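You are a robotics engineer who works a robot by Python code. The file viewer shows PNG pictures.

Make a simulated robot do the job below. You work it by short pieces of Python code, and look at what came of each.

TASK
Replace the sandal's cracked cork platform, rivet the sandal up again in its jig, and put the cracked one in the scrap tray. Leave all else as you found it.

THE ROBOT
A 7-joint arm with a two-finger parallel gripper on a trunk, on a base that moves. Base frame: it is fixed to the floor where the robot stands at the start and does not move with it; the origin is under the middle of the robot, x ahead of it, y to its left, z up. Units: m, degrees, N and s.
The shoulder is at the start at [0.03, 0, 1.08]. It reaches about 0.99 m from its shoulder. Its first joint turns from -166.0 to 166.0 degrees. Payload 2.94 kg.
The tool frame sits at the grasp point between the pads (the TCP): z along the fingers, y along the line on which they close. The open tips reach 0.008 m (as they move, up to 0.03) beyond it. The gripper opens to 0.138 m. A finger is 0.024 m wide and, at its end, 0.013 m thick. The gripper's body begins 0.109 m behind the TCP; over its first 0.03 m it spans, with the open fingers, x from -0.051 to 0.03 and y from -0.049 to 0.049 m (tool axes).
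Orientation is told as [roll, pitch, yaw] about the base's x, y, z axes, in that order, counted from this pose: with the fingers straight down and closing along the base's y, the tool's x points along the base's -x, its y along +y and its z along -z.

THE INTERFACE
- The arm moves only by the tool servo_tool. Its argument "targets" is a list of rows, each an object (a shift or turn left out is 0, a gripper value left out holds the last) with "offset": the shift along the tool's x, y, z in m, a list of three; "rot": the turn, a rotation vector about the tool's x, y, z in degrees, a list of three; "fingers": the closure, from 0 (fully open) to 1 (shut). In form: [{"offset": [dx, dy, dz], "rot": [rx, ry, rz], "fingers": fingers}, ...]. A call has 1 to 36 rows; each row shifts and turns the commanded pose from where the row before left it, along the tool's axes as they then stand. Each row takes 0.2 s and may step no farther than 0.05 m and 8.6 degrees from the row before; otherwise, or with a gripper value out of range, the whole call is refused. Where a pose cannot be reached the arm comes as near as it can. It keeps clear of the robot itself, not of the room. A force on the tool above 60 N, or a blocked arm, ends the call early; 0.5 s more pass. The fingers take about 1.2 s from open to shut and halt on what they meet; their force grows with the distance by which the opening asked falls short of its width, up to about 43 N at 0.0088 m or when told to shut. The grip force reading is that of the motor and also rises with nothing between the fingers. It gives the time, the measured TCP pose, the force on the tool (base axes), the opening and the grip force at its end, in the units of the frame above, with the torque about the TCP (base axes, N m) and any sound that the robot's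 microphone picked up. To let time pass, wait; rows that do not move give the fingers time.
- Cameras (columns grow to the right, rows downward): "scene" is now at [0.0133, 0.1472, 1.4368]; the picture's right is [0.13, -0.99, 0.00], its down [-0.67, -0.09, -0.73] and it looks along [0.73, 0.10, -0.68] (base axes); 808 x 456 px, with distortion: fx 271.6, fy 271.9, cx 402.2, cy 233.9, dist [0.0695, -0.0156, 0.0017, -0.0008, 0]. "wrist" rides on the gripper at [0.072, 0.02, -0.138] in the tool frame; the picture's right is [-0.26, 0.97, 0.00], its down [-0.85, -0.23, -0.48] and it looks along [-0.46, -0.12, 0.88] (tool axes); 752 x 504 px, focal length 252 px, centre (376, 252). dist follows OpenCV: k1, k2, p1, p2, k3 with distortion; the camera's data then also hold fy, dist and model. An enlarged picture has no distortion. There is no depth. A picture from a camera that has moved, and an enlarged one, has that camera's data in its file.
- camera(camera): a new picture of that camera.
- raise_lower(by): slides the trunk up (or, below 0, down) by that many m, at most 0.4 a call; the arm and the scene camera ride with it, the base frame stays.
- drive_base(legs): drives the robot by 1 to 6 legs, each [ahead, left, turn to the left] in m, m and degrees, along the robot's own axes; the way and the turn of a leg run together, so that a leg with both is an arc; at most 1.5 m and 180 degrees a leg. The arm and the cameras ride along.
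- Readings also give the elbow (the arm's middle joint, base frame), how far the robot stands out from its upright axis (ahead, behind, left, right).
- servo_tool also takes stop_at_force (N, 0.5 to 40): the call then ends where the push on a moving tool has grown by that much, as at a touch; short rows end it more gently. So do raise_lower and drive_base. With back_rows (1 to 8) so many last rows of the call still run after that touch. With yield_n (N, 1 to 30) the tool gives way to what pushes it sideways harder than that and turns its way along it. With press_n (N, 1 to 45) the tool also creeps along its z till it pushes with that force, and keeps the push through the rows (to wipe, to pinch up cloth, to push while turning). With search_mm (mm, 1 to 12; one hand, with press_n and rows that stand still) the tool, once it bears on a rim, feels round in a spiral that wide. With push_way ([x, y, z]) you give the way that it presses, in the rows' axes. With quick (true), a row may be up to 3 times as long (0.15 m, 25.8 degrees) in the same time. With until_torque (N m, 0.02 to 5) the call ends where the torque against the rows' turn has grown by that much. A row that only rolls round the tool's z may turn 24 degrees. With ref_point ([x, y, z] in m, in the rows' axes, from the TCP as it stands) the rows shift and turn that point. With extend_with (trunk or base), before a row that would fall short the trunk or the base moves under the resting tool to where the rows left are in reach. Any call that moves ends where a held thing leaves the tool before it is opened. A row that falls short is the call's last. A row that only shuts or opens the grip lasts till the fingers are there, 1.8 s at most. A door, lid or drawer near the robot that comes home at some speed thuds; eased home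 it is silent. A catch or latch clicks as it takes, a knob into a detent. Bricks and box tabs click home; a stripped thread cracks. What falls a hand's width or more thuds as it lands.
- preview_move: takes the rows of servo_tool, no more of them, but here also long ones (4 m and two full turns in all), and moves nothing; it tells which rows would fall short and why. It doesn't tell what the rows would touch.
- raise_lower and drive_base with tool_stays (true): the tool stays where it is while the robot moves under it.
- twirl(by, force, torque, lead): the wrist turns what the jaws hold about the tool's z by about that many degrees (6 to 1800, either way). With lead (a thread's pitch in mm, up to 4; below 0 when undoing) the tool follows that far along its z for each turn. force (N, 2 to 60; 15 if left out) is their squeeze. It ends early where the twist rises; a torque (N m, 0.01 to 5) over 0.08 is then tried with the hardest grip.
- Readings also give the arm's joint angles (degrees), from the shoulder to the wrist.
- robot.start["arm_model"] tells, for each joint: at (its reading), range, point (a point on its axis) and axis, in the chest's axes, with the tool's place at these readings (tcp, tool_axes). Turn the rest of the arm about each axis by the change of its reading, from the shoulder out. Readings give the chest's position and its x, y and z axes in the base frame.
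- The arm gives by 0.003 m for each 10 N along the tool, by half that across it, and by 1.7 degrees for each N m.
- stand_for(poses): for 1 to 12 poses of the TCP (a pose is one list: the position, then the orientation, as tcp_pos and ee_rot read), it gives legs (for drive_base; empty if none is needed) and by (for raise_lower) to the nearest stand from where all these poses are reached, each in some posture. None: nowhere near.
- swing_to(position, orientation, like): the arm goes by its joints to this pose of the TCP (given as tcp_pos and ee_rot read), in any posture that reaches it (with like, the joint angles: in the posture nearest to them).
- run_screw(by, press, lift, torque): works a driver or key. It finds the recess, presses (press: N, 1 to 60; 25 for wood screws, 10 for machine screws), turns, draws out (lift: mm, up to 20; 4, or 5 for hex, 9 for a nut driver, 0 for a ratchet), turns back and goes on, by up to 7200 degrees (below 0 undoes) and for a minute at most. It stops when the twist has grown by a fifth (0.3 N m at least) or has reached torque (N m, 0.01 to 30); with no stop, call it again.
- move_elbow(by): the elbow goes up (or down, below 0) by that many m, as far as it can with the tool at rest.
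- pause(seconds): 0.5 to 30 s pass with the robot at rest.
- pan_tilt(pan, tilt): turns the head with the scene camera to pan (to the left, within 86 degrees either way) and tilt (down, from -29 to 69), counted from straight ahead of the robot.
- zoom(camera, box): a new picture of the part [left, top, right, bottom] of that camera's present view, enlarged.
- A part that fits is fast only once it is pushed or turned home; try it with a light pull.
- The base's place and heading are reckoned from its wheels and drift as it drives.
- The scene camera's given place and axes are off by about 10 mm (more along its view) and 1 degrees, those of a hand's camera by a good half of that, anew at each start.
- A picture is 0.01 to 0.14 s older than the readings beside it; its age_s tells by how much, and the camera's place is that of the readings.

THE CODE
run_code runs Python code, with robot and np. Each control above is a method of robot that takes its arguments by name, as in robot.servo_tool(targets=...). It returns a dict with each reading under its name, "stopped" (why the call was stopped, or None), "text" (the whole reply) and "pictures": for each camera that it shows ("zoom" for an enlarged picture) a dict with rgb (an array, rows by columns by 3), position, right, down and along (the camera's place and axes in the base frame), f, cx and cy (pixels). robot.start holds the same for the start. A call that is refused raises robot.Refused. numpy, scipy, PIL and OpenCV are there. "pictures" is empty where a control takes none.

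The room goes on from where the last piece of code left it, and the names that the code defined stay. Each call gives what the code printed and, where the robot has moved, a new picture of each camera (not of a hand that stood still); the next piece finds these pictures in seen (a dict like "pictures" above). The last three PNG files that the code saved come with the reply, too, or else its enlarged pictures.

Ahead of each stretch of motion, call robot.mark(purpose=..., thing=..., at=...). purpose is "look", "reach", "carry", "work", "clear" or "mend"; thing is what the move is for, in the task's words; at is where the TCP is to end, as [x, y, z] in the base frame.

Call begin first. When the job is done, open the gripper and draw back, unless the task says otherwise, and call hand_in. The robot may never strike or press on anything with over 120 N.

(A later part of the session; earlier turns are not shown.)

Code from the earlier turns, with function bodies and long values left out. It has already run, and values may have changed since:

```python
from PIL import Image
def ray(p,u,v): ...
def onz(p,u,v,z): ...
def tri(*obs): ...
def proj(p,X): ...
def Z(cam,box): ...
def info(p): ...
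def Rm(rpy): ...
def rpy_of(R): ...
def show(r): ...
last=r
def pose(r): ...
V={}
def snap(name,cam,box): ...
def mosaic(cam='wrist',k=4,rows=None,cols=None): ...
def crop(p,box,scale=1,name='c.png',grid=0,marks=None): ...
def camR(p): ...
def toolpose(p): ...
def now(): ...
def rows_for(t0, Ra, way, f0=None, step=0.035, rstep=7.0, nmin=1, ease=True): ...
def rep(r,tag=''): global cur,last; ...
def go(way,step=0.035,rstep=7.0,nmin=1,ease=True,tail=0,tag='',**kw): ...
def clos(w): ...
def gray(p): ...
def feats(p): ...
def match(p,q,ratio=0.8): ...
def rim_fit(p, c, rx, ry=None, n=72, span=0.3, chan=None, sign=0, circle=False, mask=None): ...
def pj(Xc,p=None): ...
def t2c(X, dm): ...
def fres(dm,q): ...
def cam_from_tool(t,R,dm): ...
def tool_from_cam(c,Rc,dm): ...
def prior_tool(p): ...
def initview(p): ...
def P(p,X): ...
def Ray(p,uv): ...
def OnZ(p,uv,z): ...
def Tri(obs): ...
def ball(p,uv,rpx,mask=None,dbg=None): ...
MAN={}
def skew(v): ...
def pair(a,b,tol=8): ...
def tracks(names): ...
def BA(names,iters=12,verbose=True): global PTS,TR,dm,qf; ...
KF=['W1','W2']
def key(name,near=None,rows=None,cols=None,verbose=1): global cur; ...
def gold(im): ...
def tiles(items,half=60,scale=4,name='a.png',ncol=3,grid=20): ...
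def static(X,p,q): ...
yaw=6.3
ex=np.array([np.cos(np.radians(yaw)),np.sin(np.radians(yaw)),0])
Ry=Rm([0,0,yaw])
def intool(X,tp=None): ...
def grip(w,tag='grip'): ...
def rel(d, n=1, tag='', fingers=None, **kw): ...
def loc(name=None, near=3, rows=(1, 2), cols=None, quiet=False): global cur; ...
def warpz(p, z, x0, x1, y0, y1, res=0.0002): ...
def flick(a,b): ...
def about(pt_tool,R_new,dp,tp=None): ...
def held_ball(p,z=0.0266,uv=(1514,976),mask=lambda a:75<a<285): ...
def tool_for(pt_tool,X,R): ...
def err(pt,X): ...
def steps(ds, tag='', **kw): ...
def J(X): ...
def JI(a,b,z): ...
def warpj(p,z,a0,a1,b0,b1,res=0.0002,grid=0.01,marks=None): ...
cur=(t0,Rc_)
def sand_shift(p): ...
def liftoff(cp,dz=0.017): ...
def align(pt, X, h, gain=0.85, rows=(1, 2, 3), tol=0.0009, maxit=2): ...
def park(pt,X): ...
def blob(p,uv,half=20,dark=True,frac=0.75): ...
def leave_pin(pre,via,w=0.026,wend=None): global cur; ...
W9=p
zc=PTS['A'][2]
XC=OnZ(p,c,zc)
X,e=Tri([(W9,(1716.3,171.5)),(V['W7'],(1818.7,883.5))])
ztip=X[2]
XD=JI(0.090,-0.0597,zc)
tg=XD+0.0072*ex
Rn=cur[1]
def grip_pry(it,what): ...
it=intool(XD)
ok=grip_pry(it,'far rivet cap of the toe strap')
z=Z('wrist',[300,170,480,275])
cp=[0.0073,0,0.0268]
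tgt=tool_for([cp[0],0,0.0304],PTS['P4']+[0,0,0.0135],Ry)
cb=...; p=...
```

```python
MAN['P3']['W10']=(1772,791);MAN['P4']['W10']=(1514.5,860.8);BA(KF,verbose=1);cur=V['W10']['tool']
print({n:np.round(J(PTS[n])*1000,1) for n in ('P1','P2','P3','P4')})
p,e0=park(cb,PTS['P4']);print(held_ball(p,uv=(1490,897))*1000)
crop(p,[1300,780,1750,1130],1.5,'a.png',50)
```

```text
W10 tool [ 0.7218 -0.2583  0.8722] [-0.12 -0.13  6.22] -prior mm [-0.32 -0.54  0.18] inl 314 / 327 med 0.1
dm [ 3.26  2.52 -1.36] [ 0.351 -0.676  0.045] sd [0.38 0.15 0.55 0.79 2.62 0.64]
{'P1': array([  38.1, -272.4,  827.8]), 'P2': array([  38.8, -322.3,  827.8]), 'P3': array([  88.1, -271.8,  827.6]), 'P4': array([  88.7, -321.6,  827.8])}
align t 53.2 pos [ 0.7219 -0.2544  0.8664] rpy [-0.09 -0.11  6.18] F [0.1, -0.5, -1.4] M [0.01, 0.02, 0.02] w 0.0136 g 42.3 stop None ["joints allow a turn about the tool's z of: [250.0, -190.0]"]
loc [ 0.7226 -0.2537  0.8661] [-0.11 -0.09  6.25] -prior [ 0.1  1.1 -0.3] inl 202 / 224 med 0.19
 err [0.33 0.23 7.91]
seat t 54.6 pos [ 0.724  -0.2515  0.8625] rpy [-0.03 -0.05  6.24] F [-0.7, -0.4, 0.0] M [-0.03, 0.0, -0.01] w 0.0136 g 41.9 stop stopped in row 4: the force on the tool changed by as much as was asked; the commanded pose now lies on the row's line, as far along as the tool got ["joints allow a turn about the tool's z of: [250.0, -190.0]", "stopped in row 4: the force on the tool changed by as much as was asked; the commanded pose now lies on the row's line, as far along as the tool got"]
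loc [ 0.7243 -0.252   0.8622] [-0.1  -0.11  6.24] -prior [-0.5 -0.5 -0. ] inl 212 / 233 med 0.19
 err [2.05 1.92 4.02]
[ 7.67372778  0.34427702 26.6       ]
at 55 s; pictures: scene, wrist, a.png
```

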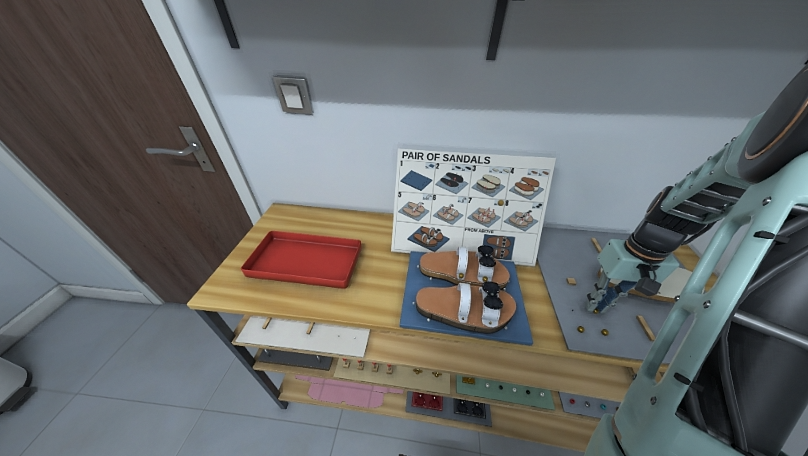

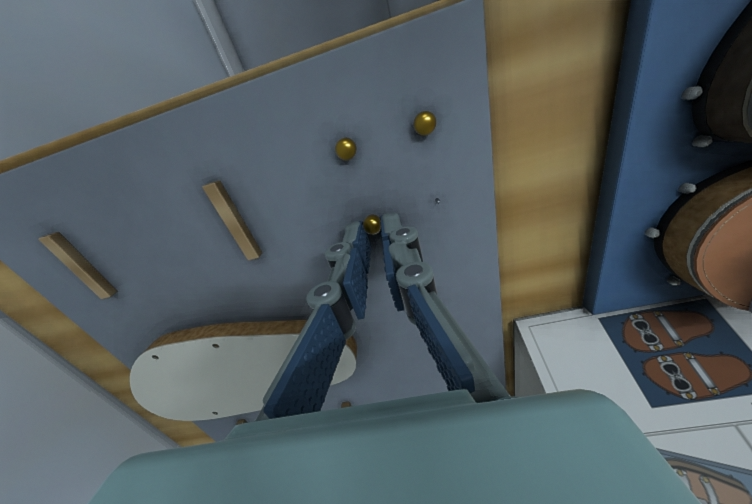

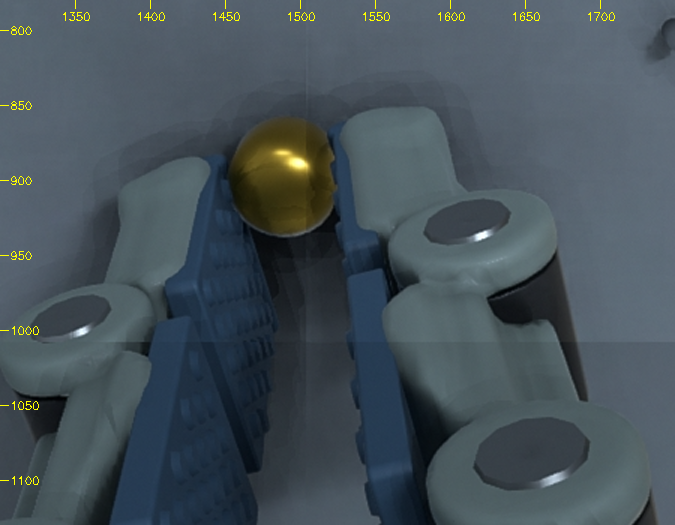

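```python
JL=[]
_rep=rep
def rep(r,tag=''):
    global last,cur
    last=r;cur=now();JL.append((tag,r['time_s'],r['joint angles'],r['elbow'],r['chest position']))
    extra=[l for l in r['text'].split('\n') if not l.startswith(('time_s','tcp_pos','ee_rot','wrist_force','moment','grip_width','grasp_force','joint','elbow','trunk','robot x','stands out','chest','head pan','at ','stopped in'))]
    print(tag,'t',r['time_s'],'pos',np.round(cur[0],4),'rpy',np.round(rpy_of(cur[1]),2),'F',r['wrist_force'],'M',r['moment'],'w',r['grip_width'],'g',r['grasp_force'],'q',r['joint angles'],'stop',(r['stopped'] or '')[:60],extra)
print(last['joint angles'])
robot.mark(purpose='mend',thing='far rivet cap of the toe strap, onto its pin',at=tool_for(cb,PTS['P4'],Ry).tolist())
e0=err(cb,PTS['P4'])
steps([[-e0[0]*0.85,-e0[1]*0.85,0.0003],[0,0,0]],tag='shift');p=loc(rows=(1,2,3));e0=err(cb,PTS['P4']);print(e0*1000)
if np.hypot(*e0[:2])<0.0013:
    steps([[0,0,-e0[2]/3]]*3,stop_at_force=3,tag='seat');p=loc(rows=(1,2,3));e0=err(cb,PTS['P4']);print(e0*1000)
crop(p,[1300,780,1750,1130],1.5,'a.png',50)
```

```text
[26.8, 34.9, -4.4, 99.7, 3.5, 45.4, -33.0]
shift t 55.1 pos [ 0.7233 -0.2532  0.8623] rpy [-0.05  0.06  6.25] F [0.6, 0.2, 1.0] M [0.01, -0.02, 0.0] w 0.0136 g 42.1 q [27.1, 35.0, -4.4, 99.6, 3.5, 45.5, -33.2] stop  []
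loc [ 0.7238 -0.2536  0.8622] [-0.08 -0.11  6.22] -prior [-0.1 -0.2 -0.8] inl 203 / 222 med 0.18
[1.55032608 0.35838245 3.98115776]
at 55 s; pictures: scene, wrist, a.png
```

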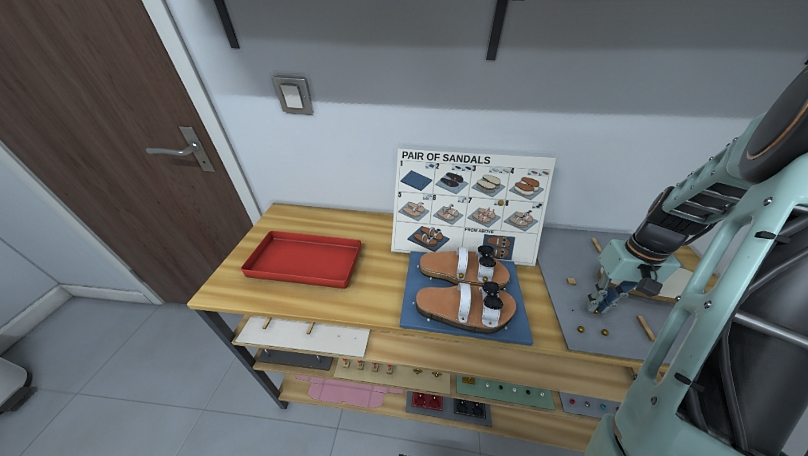

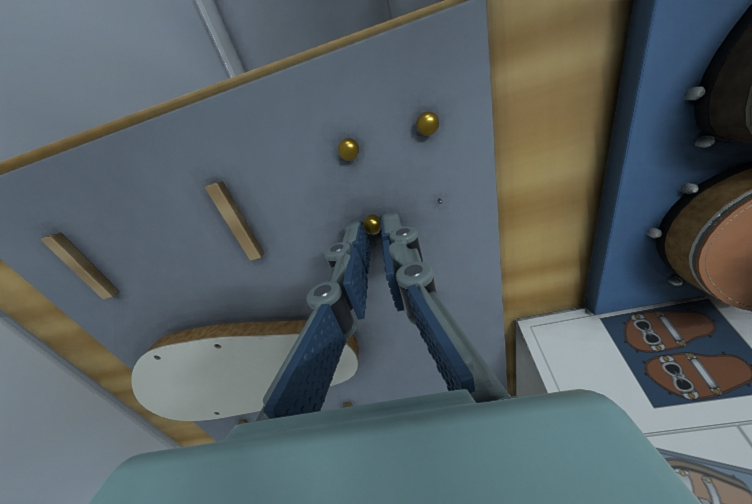

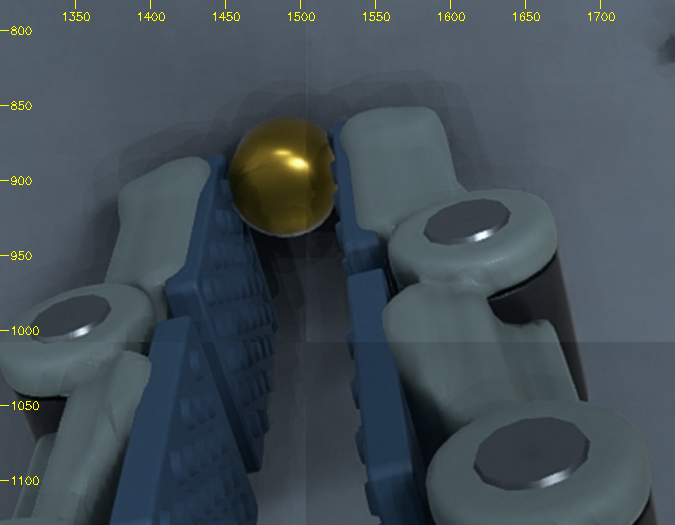

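```python
steps([[-0.0012,-0.0002,-0.0003]]+[[0,0,-0.0012]]*3,stop_at_force=3,tag='seat');p=loc(rows=(1,2,3));e0=err(cb,PTS['P4']);print(e0*1000)
crop(p,[1300,780,1750,1130],1.5,'a.png',50)
```

```text
seat t 56.2 pos [ 0.7223 -0.2532  0.8601] rpy [-0.1  -0.23  6.24] F [-0.8, -0.5, -0.5] M [0.01, 0.04, 0.0] w 0.0136 g 42.0 q [27.2, 35.1, -4.4, 100.0, 3.6, 44.9, -33.3] stop  []
loc [ 0.7223 -0.2541  0.8591] [-0.1  -0.11  6.24] -prior [-0.6 -0.6 -0.9] inl 192 / 217 med 0.23
[ 0.09330882 -0.16337412  0.87305662]
at 56 s; pictures: scene, wrist, a.png
```

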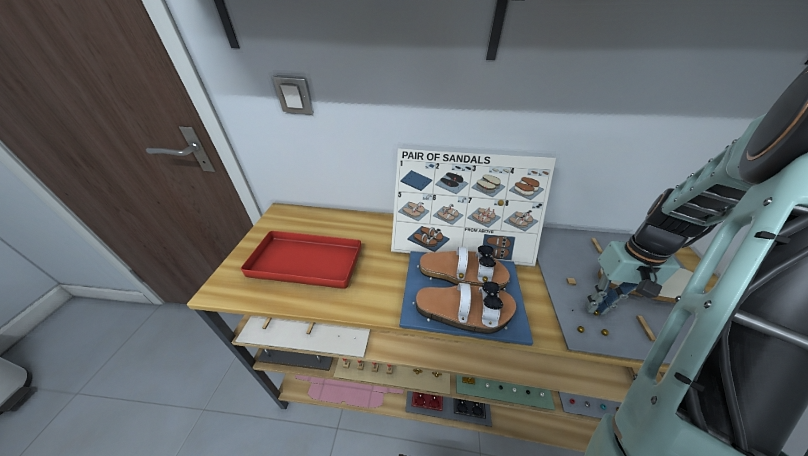

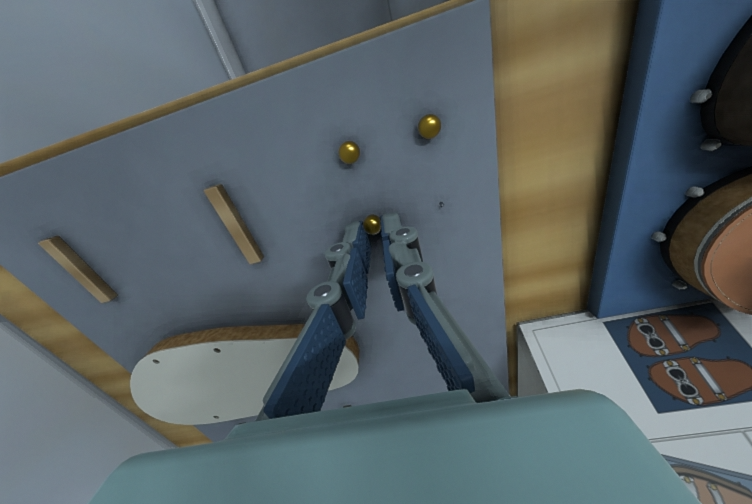

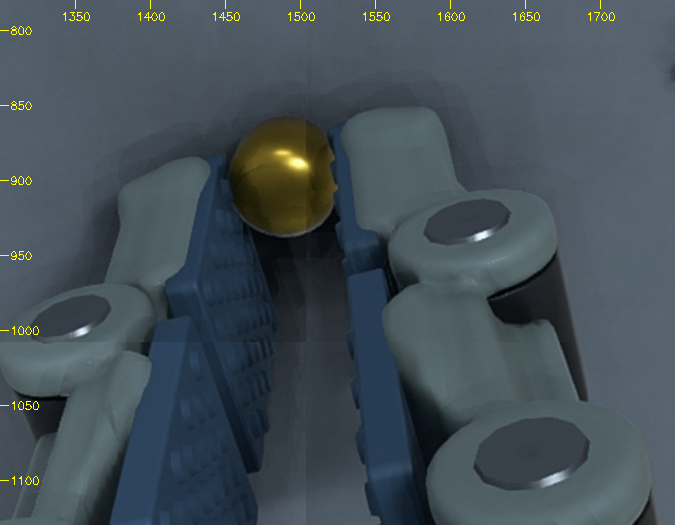

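```python
pre=JI(0.0967,0.0004,0.915)
t0=leave_pin(None,None)
robot.mark(purpose='reach',thing='far rivet cap of the instep strap',at=pre.tolist())
r=go([(t0+[0,0,0.025],Ry,None),(JI(0.097,-0.27,0.93),Ry,None),(JI(0.098,-0.15,0.96),Ry,None),(JI(0.098,-0.02,0.958),Ry,None),(pre+[0,0,0.018],Ry,None),(pre,Ry,None)],step=0.03,tail=1)
p=key('W11');print('off target',(cur[0]-pre)*1000,J(cur[0])*1000)
dbg=[];c,ang,e=ball(p,P(p,XC),35,mask=lambda a:a<190 or a>350,dbg=dbg);print('C',J(OnZ(p,c,PTS['A'][2]))*1000)
crop(p,[1000,100,1900,1150],1.1,'a.png',50,marks=[P(p,JI(a,b,0.8706)) for a,b in [(-.0006,-.0003),(-.0021,-.0604),(.0879,.0004),(.09,-.0597)]]+[(*c,(0,255,0))])
```

```text
open t 56.9 pos [ 0.7208 -0.2528  0.8589] rpy [-0.12 -0.12  6.62] F [0.0, -1.1, 0.1] M [0.0, -0.03, -0.02] w 0.0259 g 0.2 q [27.2, 35.1, -4.3, 100.0, 3.5, 44.9, -33.6] stop  ['mean force: [-0.23, 0.1, 0.18]']
 t 60.4 pos [0.6834 0.0654 0.9137] rpy [-0.15  0.01  6.55] F [0.0, 0.7, -0.1] M [0.0, -0.02, -0.01] w 0.0259 g 0.6 q [-5.7, 21.2, 3.5, 112.6, -1.9, 46.2, 9.9] stop  []
W11 tool [0.6843 0.0664 0.9136] [-0.11 -0.03  6.57] -prior mm [-0.05  0.24 -0.5 ] inl 324 / 363 med 0.14
dm [ 3.33  2.5  -1.3 ] [ 0.344 -0.71   0.042] sd [0.37 0.15 0.54 0.77 2.53 0.63]
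off target [-3.04848154  0.23240239 -1.43115906] [ 93.69543089   0.96552192 913.56884094]
C [ 8.81257802e+01 -3.42561583e-01  8.70652498e+02]
at 60 s; pictures: scene, wrist, a.png
```

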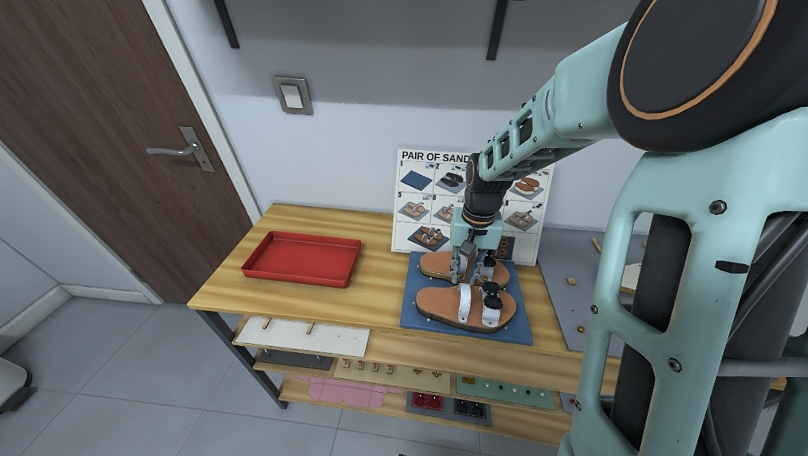

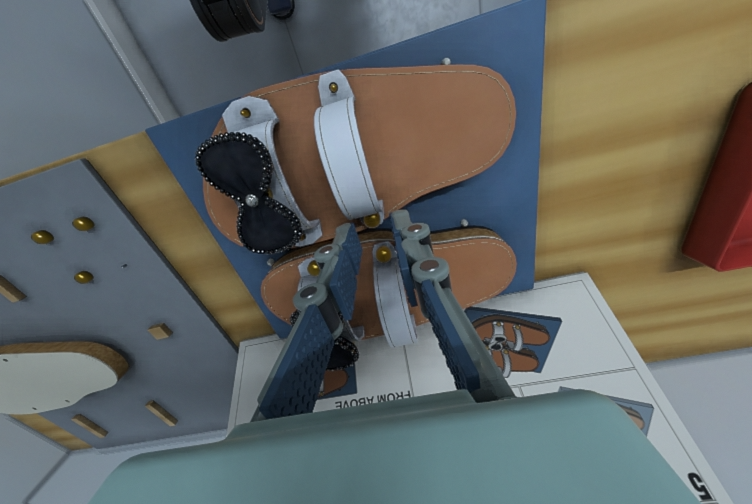

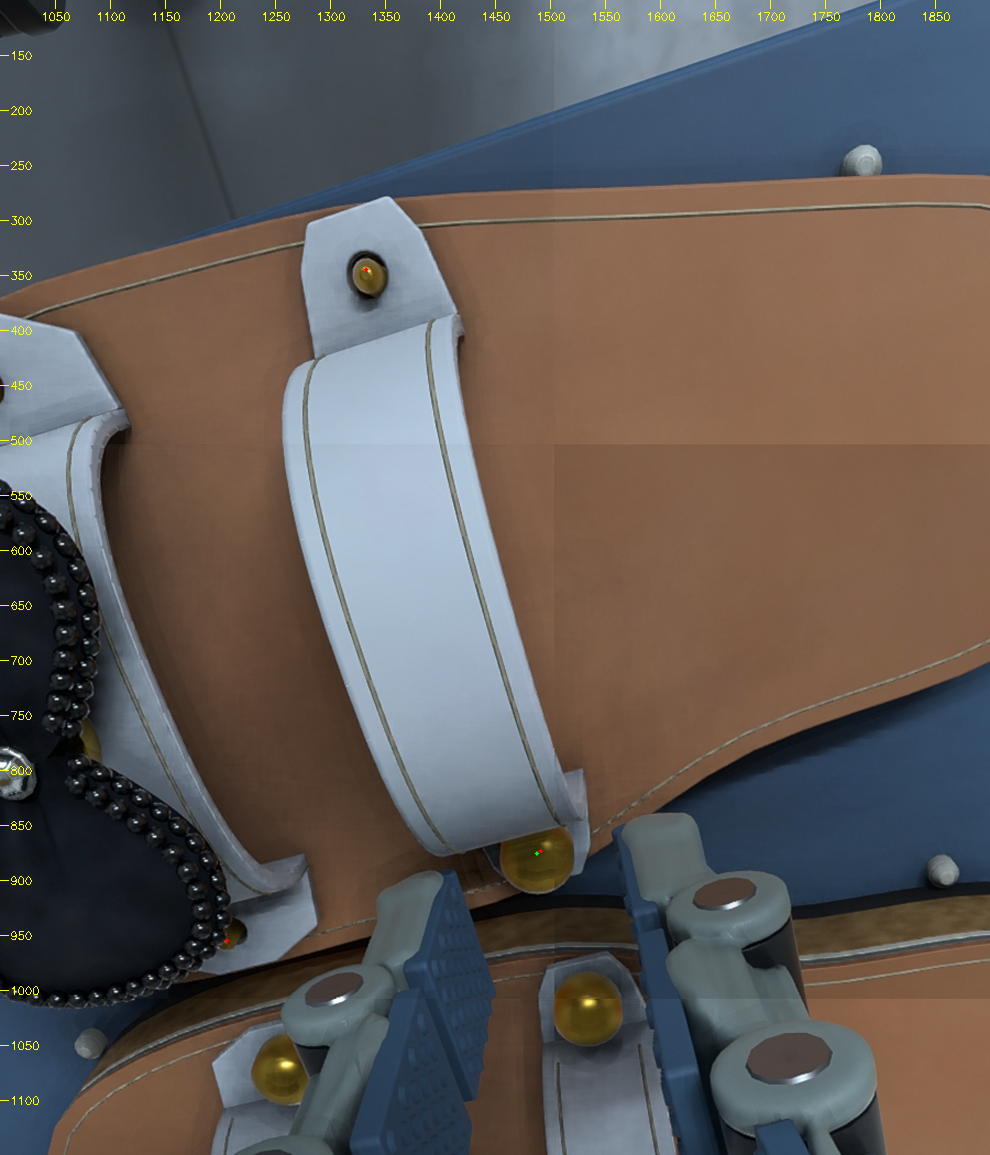

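```python
zc=PTS['A'][2];XC=OnZ(p,c,zc)
tg=XC+0.0074*ex;tg[2]=zc+0.026;Rn=cur[1]
r=go([([*tg[:2],tg[2]+0.011],Rn,None),(tg,Rn,None)],step=0.005,ease=False,stop_at_force=3)
p=loc();print(intool(XC)*1000)
c,ang,e=ball(p,P(p,XC),38,mask=lambda a:a<180 or a>355);print('C',intool(OnZ(p,c,zc))*1000)
crop(p,[1300,700,1950,1130],2,'a.png',50,marks=[P(p,XC),P(p,PTS['E'])])
```

```text
t 61.6 pos [0.6852 0.064  0.8982] rpy [-0.08  0.03  6.57] F [-0.6, 0.5, 1.2] M [0.0, 0.02, -0.04] w 0.0259 g 0.2 q [-5.5, 23.1, 3.4, 112.9, -2.0, 44.1, 9.7] stop  []
loc [0.6867 0.0649 0.8981] [-0.08  0.    6.55] -prior [ 0.5  0.4 -0.1] inl 148 / 163 med 0.23
[ 7.79664382  0.54555059 27.41453034]
C [ 7.74817011  0.5669052  27.41449836]
at 62 s; pictures: scene, wrist, a.png
```

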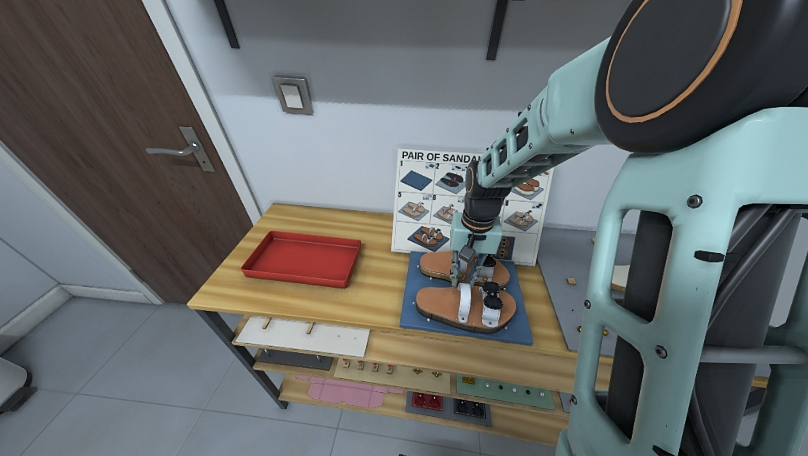

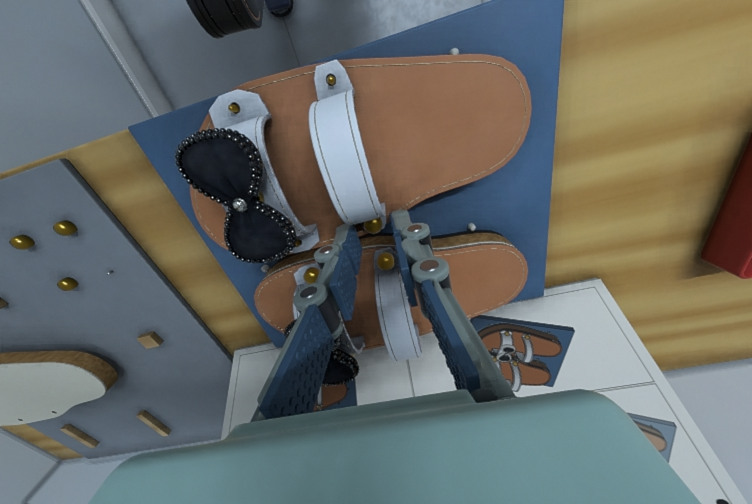

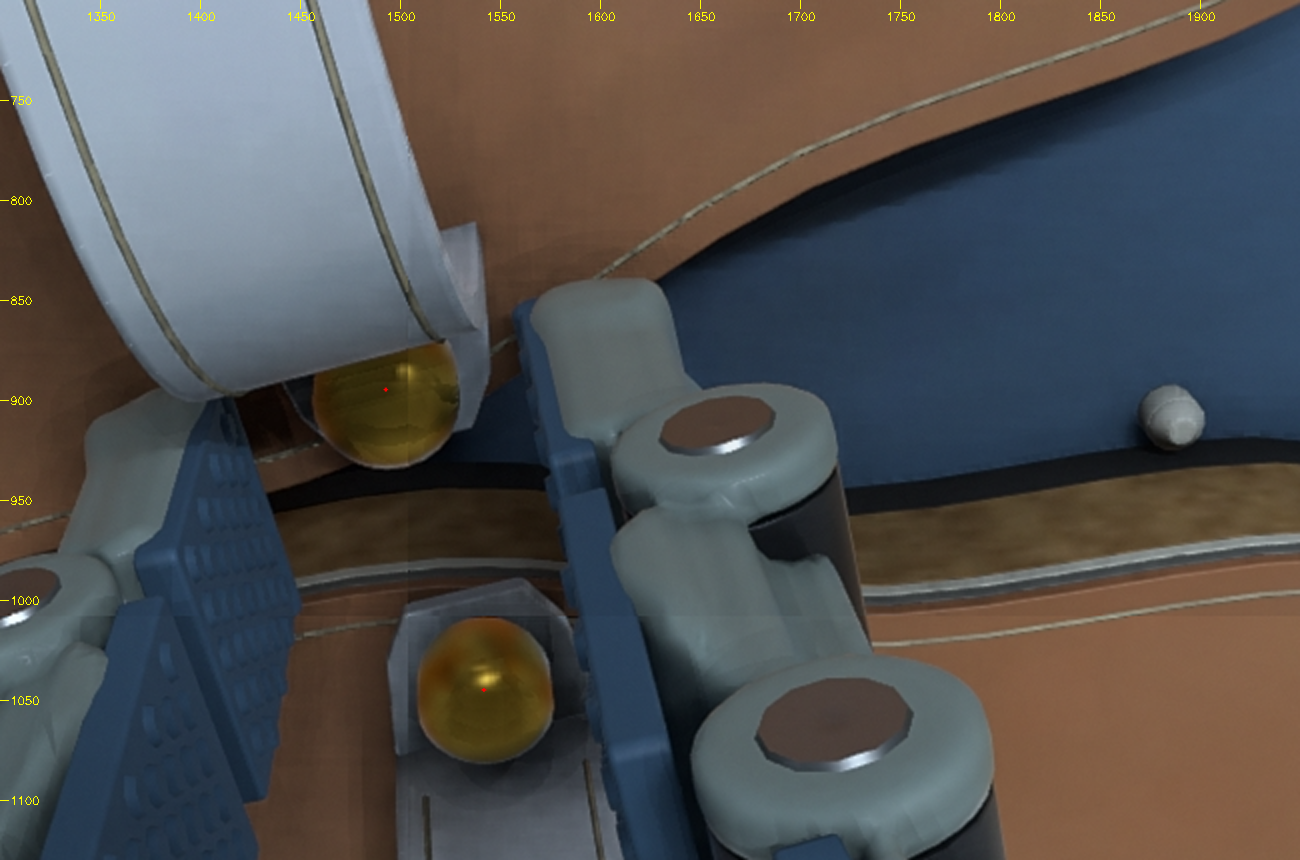

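```python
def grip_pry(it,what):
    r=robot.servo_tool(targets=[{'offset':[0,float(it[1])*0.8,float(max(0,it[2]-0.0264))],'fingers':clos(0.003)},{'fingers':clos(0.003)}]);rep(r,'grip')
    if not 0.0122<r['grip_width']<0.0142: return False
    robot.mark(purpose='work',thing='lever off the '+what,at=(cur[0]+[0,0.005,0.001]).tolist())
    for n in (7,2):
        r=robot.servo_tool(targets=[{'rot':[1.75,0,0]} for _ in range(n)],ref_point=[float(it[0]),0.012,0.027],press_n=6);rep(r,'pry')
        if 'pop' in r['text']: return True
    return False
it=intool(XC);ok=grip_pry(it,'far rivet cap of the instep strap');print(ok)
z=Z('wrist',[300,170,480,275]);Image.fromarray(z['rgb']).save('a.png')
```

```text
grip t 62.3 pos [0.6861 0.0655 0.8977] rpy [-0.1  -0.06  6.6 ] F [0.2, 1.2, -0.1] M [0.02, 0.0, -0.02] w 0.0131 g 29.4 q [-5.5, 23.1, 3.4, 112.9, -1.9, 44.1, 9.7] stop  []
pry t 64.0 pos [0.6857 0.0718 0.8968] rpy [-11.75   0.13   6.38] F [-1.8, 0.7, 5.6] M [0.19, 0.12, 0.02] w 0.0135 g 41.7 q [-17.3, 25.5, -1.7, 110.3, -14.1, 48.3, 25.4] stop  []
pry t 64.8 pos [0.6854 0.073  0.8973] rpy [-15.02  -0.05   6.6 ] F [-1.0, -0.2, 3.8] M [0.3, 0.09, 0.01] w 0.0135 g 41.9 q [-20.2, 26.4, -2.8, 109.5, -17.1, 50.0, 29.0] stop  []
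False
at 65 s; pictures: scene, wrist, a.png
```

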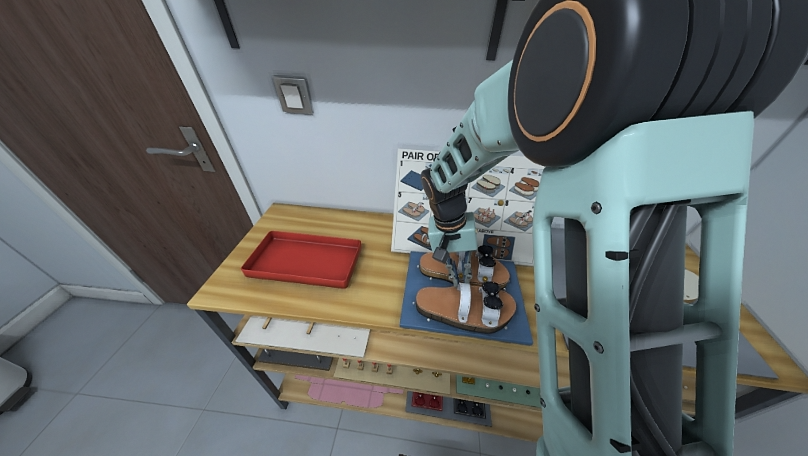

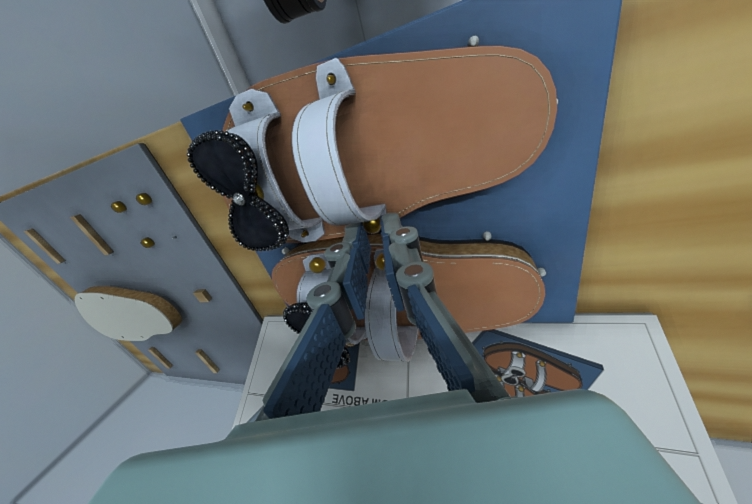

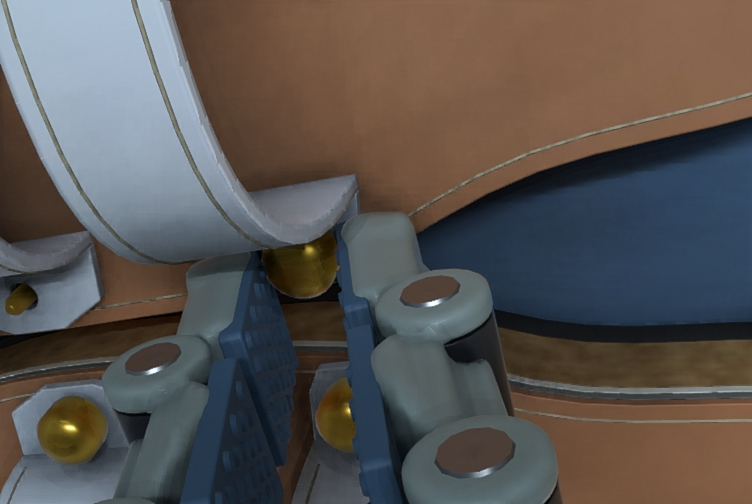

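```python
p=loc(rows=(0,1,2));print(intool(XC)*1000)
pts=[JI(a,b,0.8708) for a,b in [(-.0004,-.0003),(-.0021,-.0604),(.09,-.0602)]]
tiles([(p,P(p,x),[P(p,x)]) for x in pts]+[(p,P(p,XC),[P(p,XC)])],60,3,'a.png',4,20)
z=Z('scene',[410,272,530,340]);Image.fromarray(z['rgb']).save('c.png')
```

```text
loc [0.6864 0.0726 0.8965] [-15.     0.06   6.56] -prior [-0.3 -0.   0.2] inl 93 / 126 med 0.47
[ 8.33555501 -0.28342921 26.86265285]
at 65 s; pictures: a.png, c.png
```

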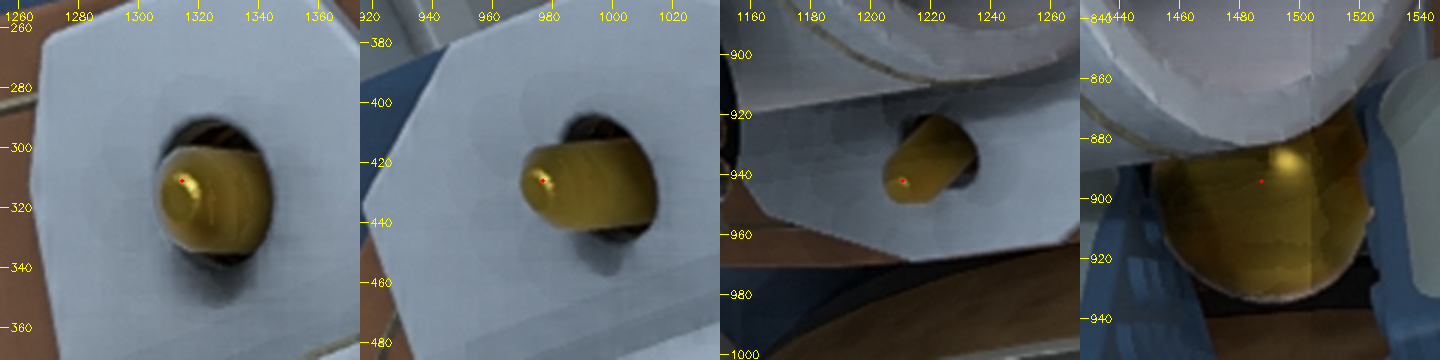

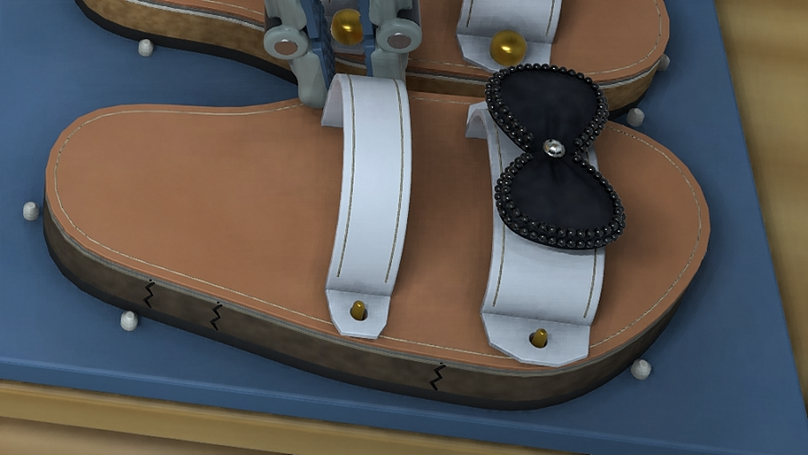

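```python
r=robot.servo_tool(targets=[{'rot':[1.5,0,0]} for _ in range(2)],ref_point=[0.008,0.012,0.027],press_n=10);rep(r,'pry')
z=Z('wrist',[300,170,480,275]);Image.fromarray(z['rgb']).save('a.png')
z=Z('scene',[410,272,530,340]);Image.fromarray(z['rgb']).save('c.png')
```

```text
pry t 65.5 pos [0.6854 0.0736 0.8963] rpy [-18.39   0.19   6.5 ] F [-3.0, 0.0, 9.7] M [0.1, 0.19, -0.02] w 0.0135 g 42.4 q [-23.0, 27.7, -3.9, 108.4, -19.8, 52.0, 32.6] stop  []
at 65 s; pictures: scene, wrist, a.png, c.png
```

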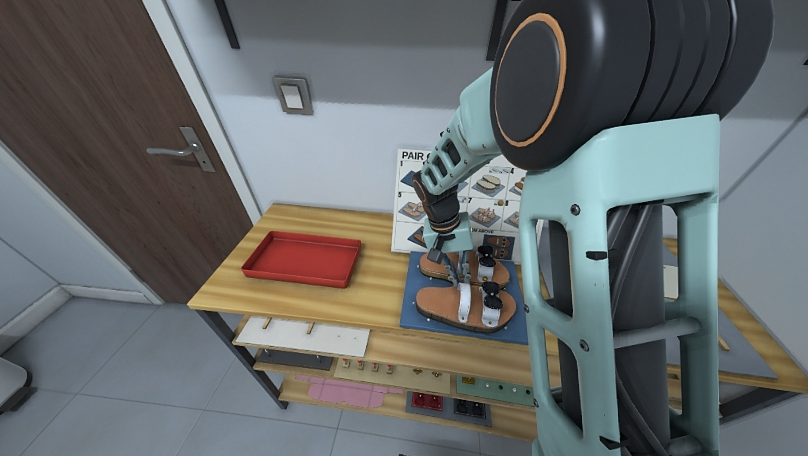

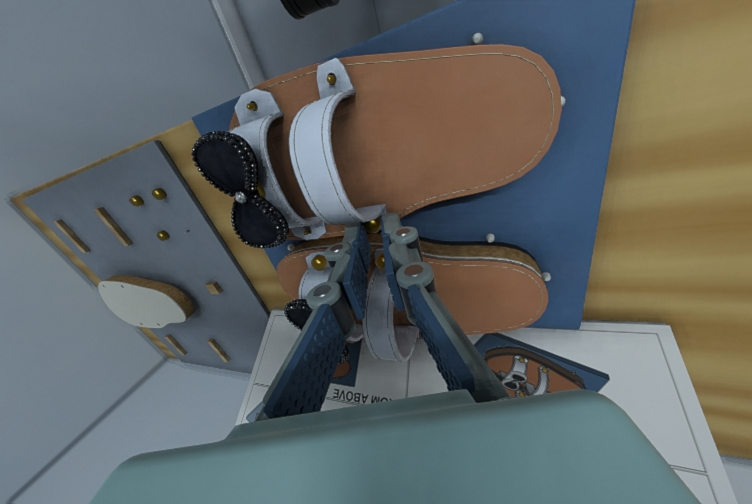

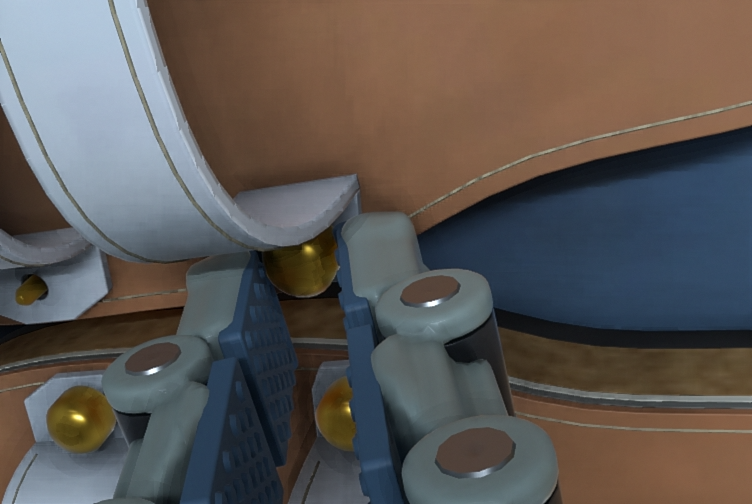

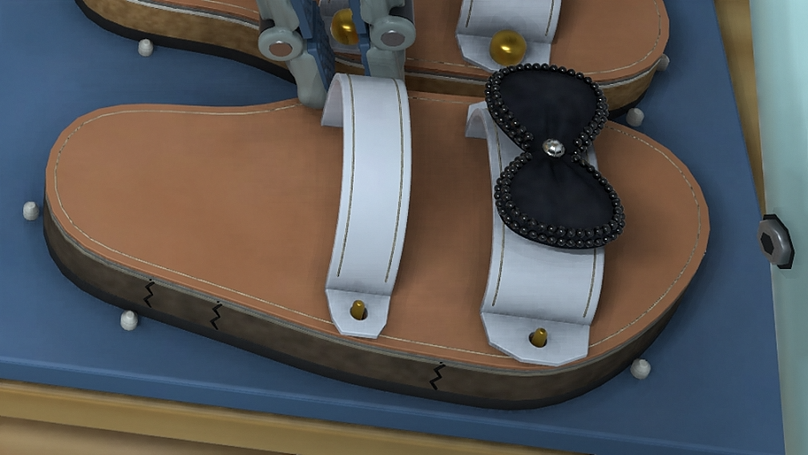

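```python
robot.mark(purpose='work',thing='lever off the far rivet cap of the instep strap, toward the toe',at=[0.686,0.06,0.897])
r=robot.servo_tool(targets=[{'rot':[-3.7,0,0]} for _ in range(6)],ref_point=[0.008,0.0,0.027],press_n=5);rep(r,'back')
if 'pop' not in r['text']:
  for n in (4,2):
    r=robot.servo_tool(targets=[{'rot':[-1.75,0,0]} for _ in range(n)],ref_point=[0.008,-0.012,0.027],press_n=6);rep(r,'pry')
    if 'pop' in r['text']: break
z=Z('wrist',[300,170,480,275]);Image.fromarray(z['rgb']).save('a.png')
z=Z('scene',[410,272,530,340]);Image.fromarray(z['rgb']).save('c.png')
```

```text
back t 67.2 pos [0.6864 0.0648 0.9002] rpy [ 3.11 -0.2   6.74] F [0.1, 1.7, 6.9] M [-0.18, 0.04, -0.07] w 0.0129 g 39.1 q [-2.1, 22.8, 4.9, 113.2, 1.8, 43.7, 4.8] stop  []
pry t 68.4 pos [0.6877 0.0614 0.9009] rpy [10.52  0.16  6.52] F [-1.5, 0.2, 6.7] M [0.03, 0.04, 0.0] w 0.0119 g 34.7 q [5.9, 23.3, 8.5, 113.4, 10.4, 44.1, -5.9] stop  []
pry t 69.1 pos [0.6873 0.0587 0.9004] rpy [14.13  0.    6.44] F [0.5, 2.1, 6.9] M [0.17, 0.11, -0.03] w 0.0113 g 33.6 q [9.8, 23.6, 10.2, 113.9, 14.6, 44.0, -11.3] stop  []
at 69 s; pictures: scene, wrist, a.png, c.png
```

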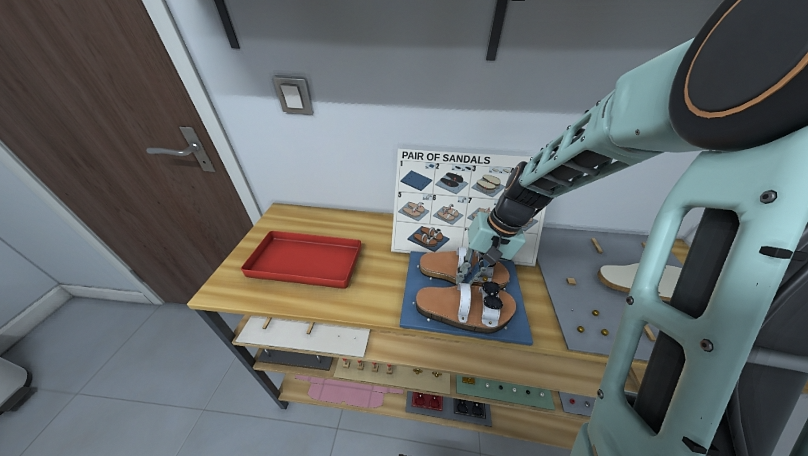

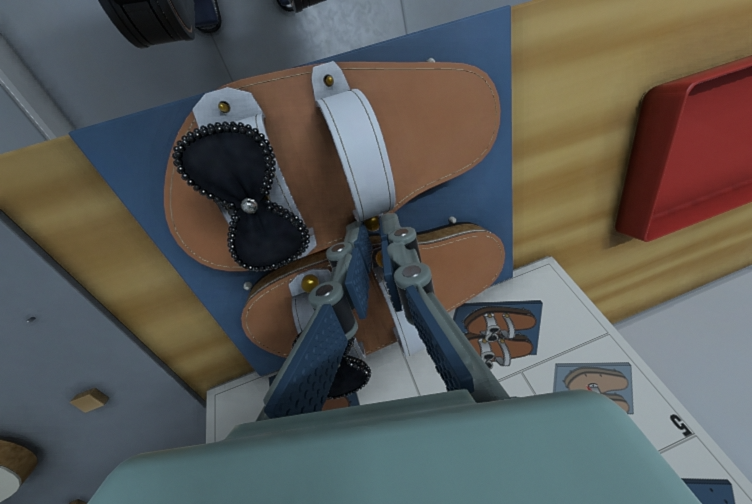

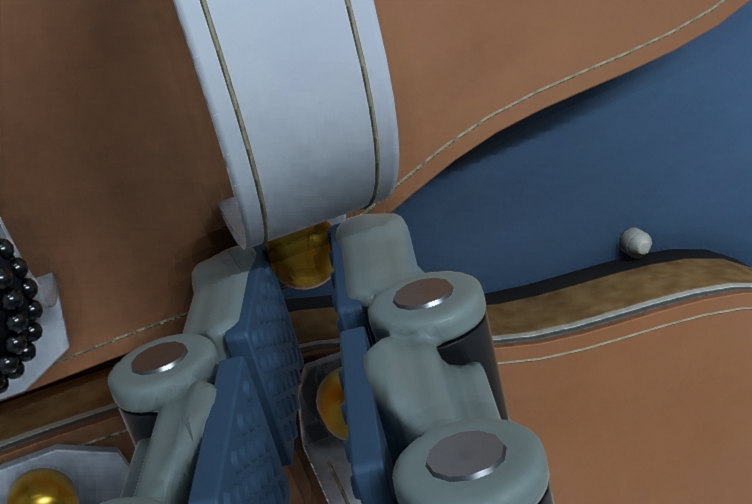

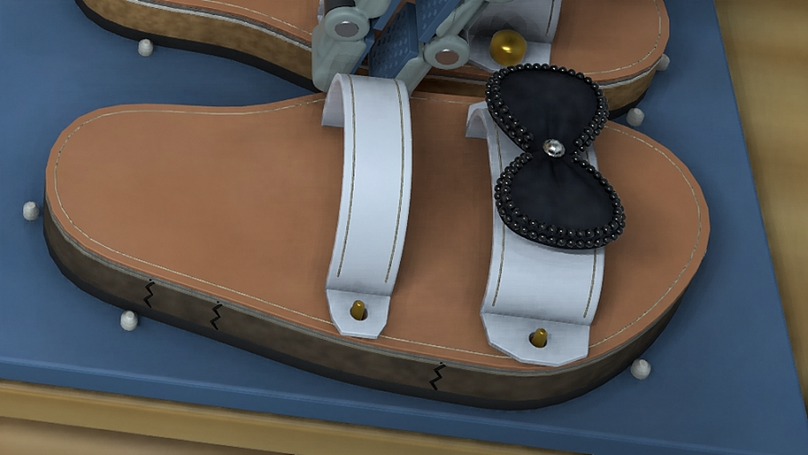

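```python
robot.mark(purpose='mend',thing='grip the far rivet cap of the instep strap deeper',at=[0.6866,0.0655,0.8965])
p=loc(rows=(0,1,2));t0=cur
XC2=XC+0.0007*ex
grip(0.019,'open');cur=t0
tg=XC2+0.0074*ex;tg[2]=zc+0.0285
Rh=Rm([7,0,yaw])
r=go([(tool_for([0.0074,0,0.0305],XC2,Rh),Rh,None),(tg,Ry,None)],step=0.005,rstep=4,ease=False)
p=loc(rows=(0,1,2));c,ang,e=ball(p,P(p,XC2),38,mask=lambda a:a<180 or a>355);XC2=OnZ(p,c,zc);print('C',intool(XC2)*1000,J(XC2)*1000)
crop(p,[1300,700,1950,1130],2,'a.png',50,marks=[P(p,XC2),P(p,PTS['E'])])
```

```text
loc [0.6881 0.0581 0.9002] [14.05 -0.08  6.41] -prior [-0.5 -0.8 -0.1] inl 126 / 145 med 0.31
open t 70.4 pos [0.6878 0.0577 0.9022] rpy [14.04 -0.06  6.42] F [0.8, -2.1, 4.1] M [-0.02, 0.03, 0.05] w 0.0193 g 0.0 q [9.8, 23.4, 10.2, 113.8, 14.5, 44.3, -11.3] stop  ['mean force: [0.24, -1.99, 5.43]']
 t 71.6 pos [0.688  0.0643 0.8995] rpy [-0.42  0.12  6.33] F [-0.3, -3.1, 8.3] M [-0.12, 0.06, 0.01] w 0.0195 g 1.0 q [-5.8, 23.3, 3.1, 112.3, -2.2, 44.8, 10.1] stop  []
loc [0.6877 0.064  0.8996] [-0.32  0.2   6.33] -prior [-1.  -0.5 -0.1] inl 149 / 169 med 0.2
C [ 6.79010756  2.73211217 28.95722082] [8.99240466e+01 7.80404556e-01 8.70652498e+02]
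at 72 s; pictures: scene, wrist, a.png
```

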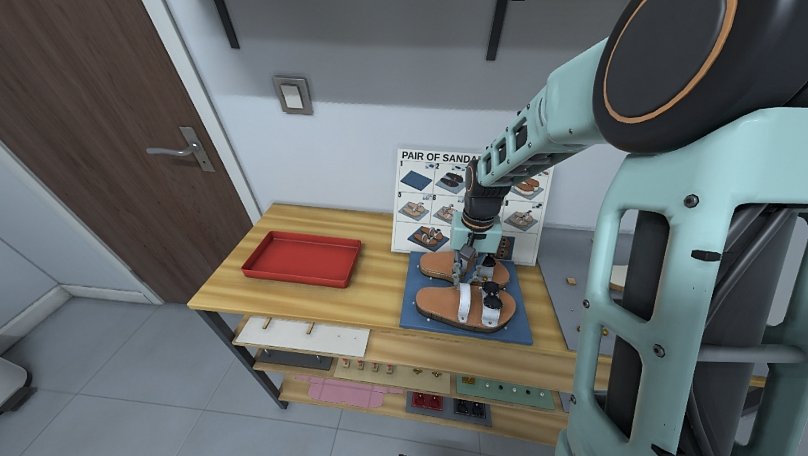

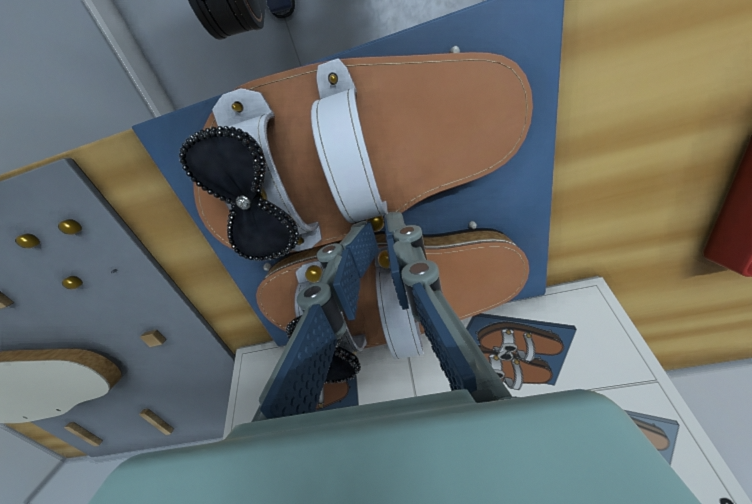

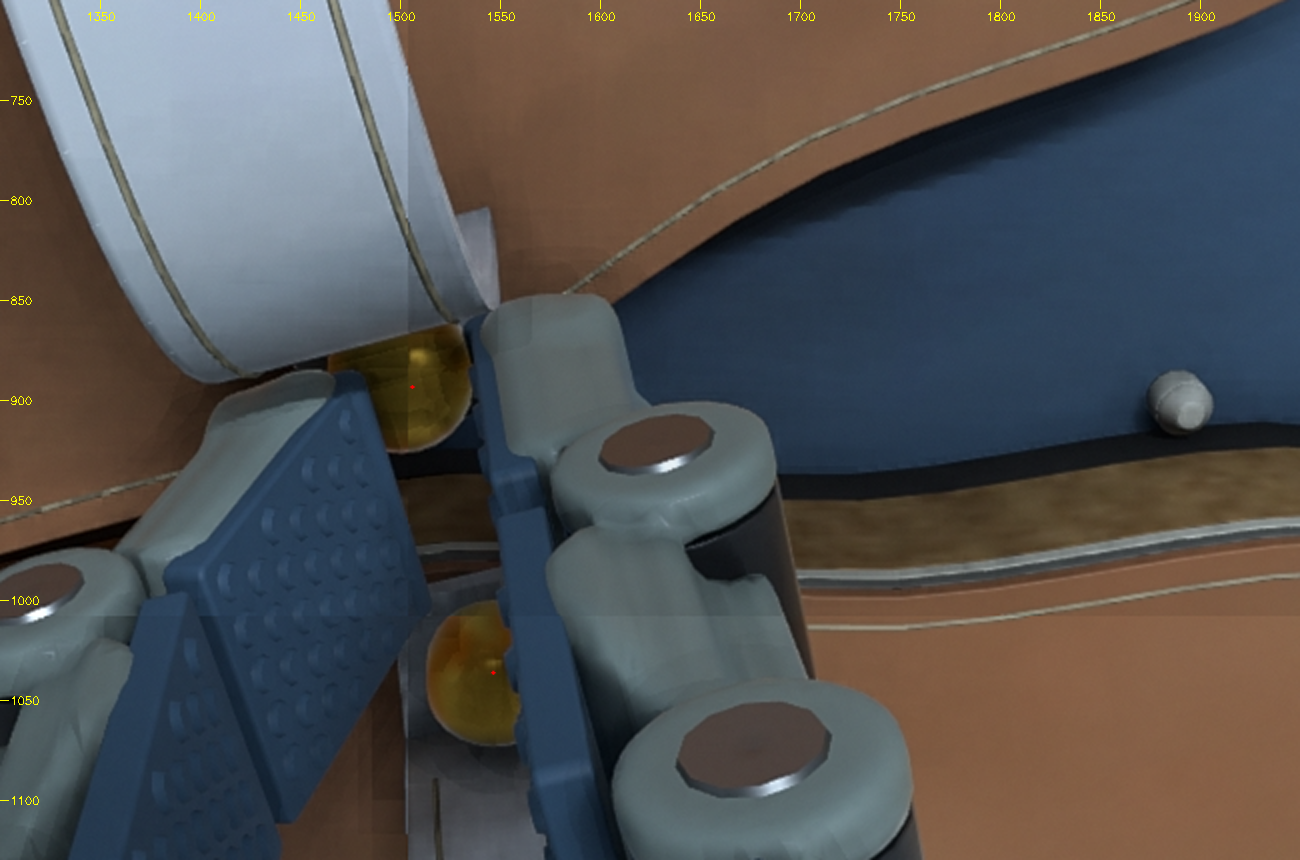

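```python
r=robot.servo_tool(targets=[{'offset':[0,0,-0.004]},{'offset':[0,0.001,-0.004],'fingers':clos(0.022)},{'offset':[0,0.0005,0]}]);rep(r,'free')
p=loc(rows=(0,1,2));c,ang,e=ball(p,P(p,XC2),36,mask=lambda a:a<180 or a>355);XC2=OnZ(p,c,zc);print('C',intool(XC2)*1000,J(XC2)*1000,ang)
crop(p,[1300,700,1950,1130],2,'a.png',50,marks=[P(p,XC2),P(p,PTS['E'])])
pts=[JI(a,b,0.8708) for a,b in [(-.0004,-.0003),(-.0021,-.0604),(.09,-.0602)]]
tiles([(p,P(p,x),[P(p,x)]) for x in pts]+[(p,P(p,XC),[P(p,XC)])],60,3,'b.png',4,20)
```

```text
free t 72.7 pos [0.687  0.0661 0.9046] rpy [0.08 0.23 6.29] F [-0.1, 0.8, 0.4] M [0.01, 0.03, 0.0] w 0.0222 g 0.1 q [-5.6, 22.6, 3.4, 112.3, -1.7, 45.5, 9.8] stop  []
loc [0.6865 0.0667 0.9042] [0.05 0.32 6.32] -prior [-1.1  0.8 -0.2] inl 151 / 169 med 0.22
C [ 7.1665347  -1.06441646 33.59766667] [ 8.85385925e+01 -3.60415321e-02  8.70652498e+02] 0.03471540740388787
at 73 s; pictures: scene, wrist, a.png, b.png
```

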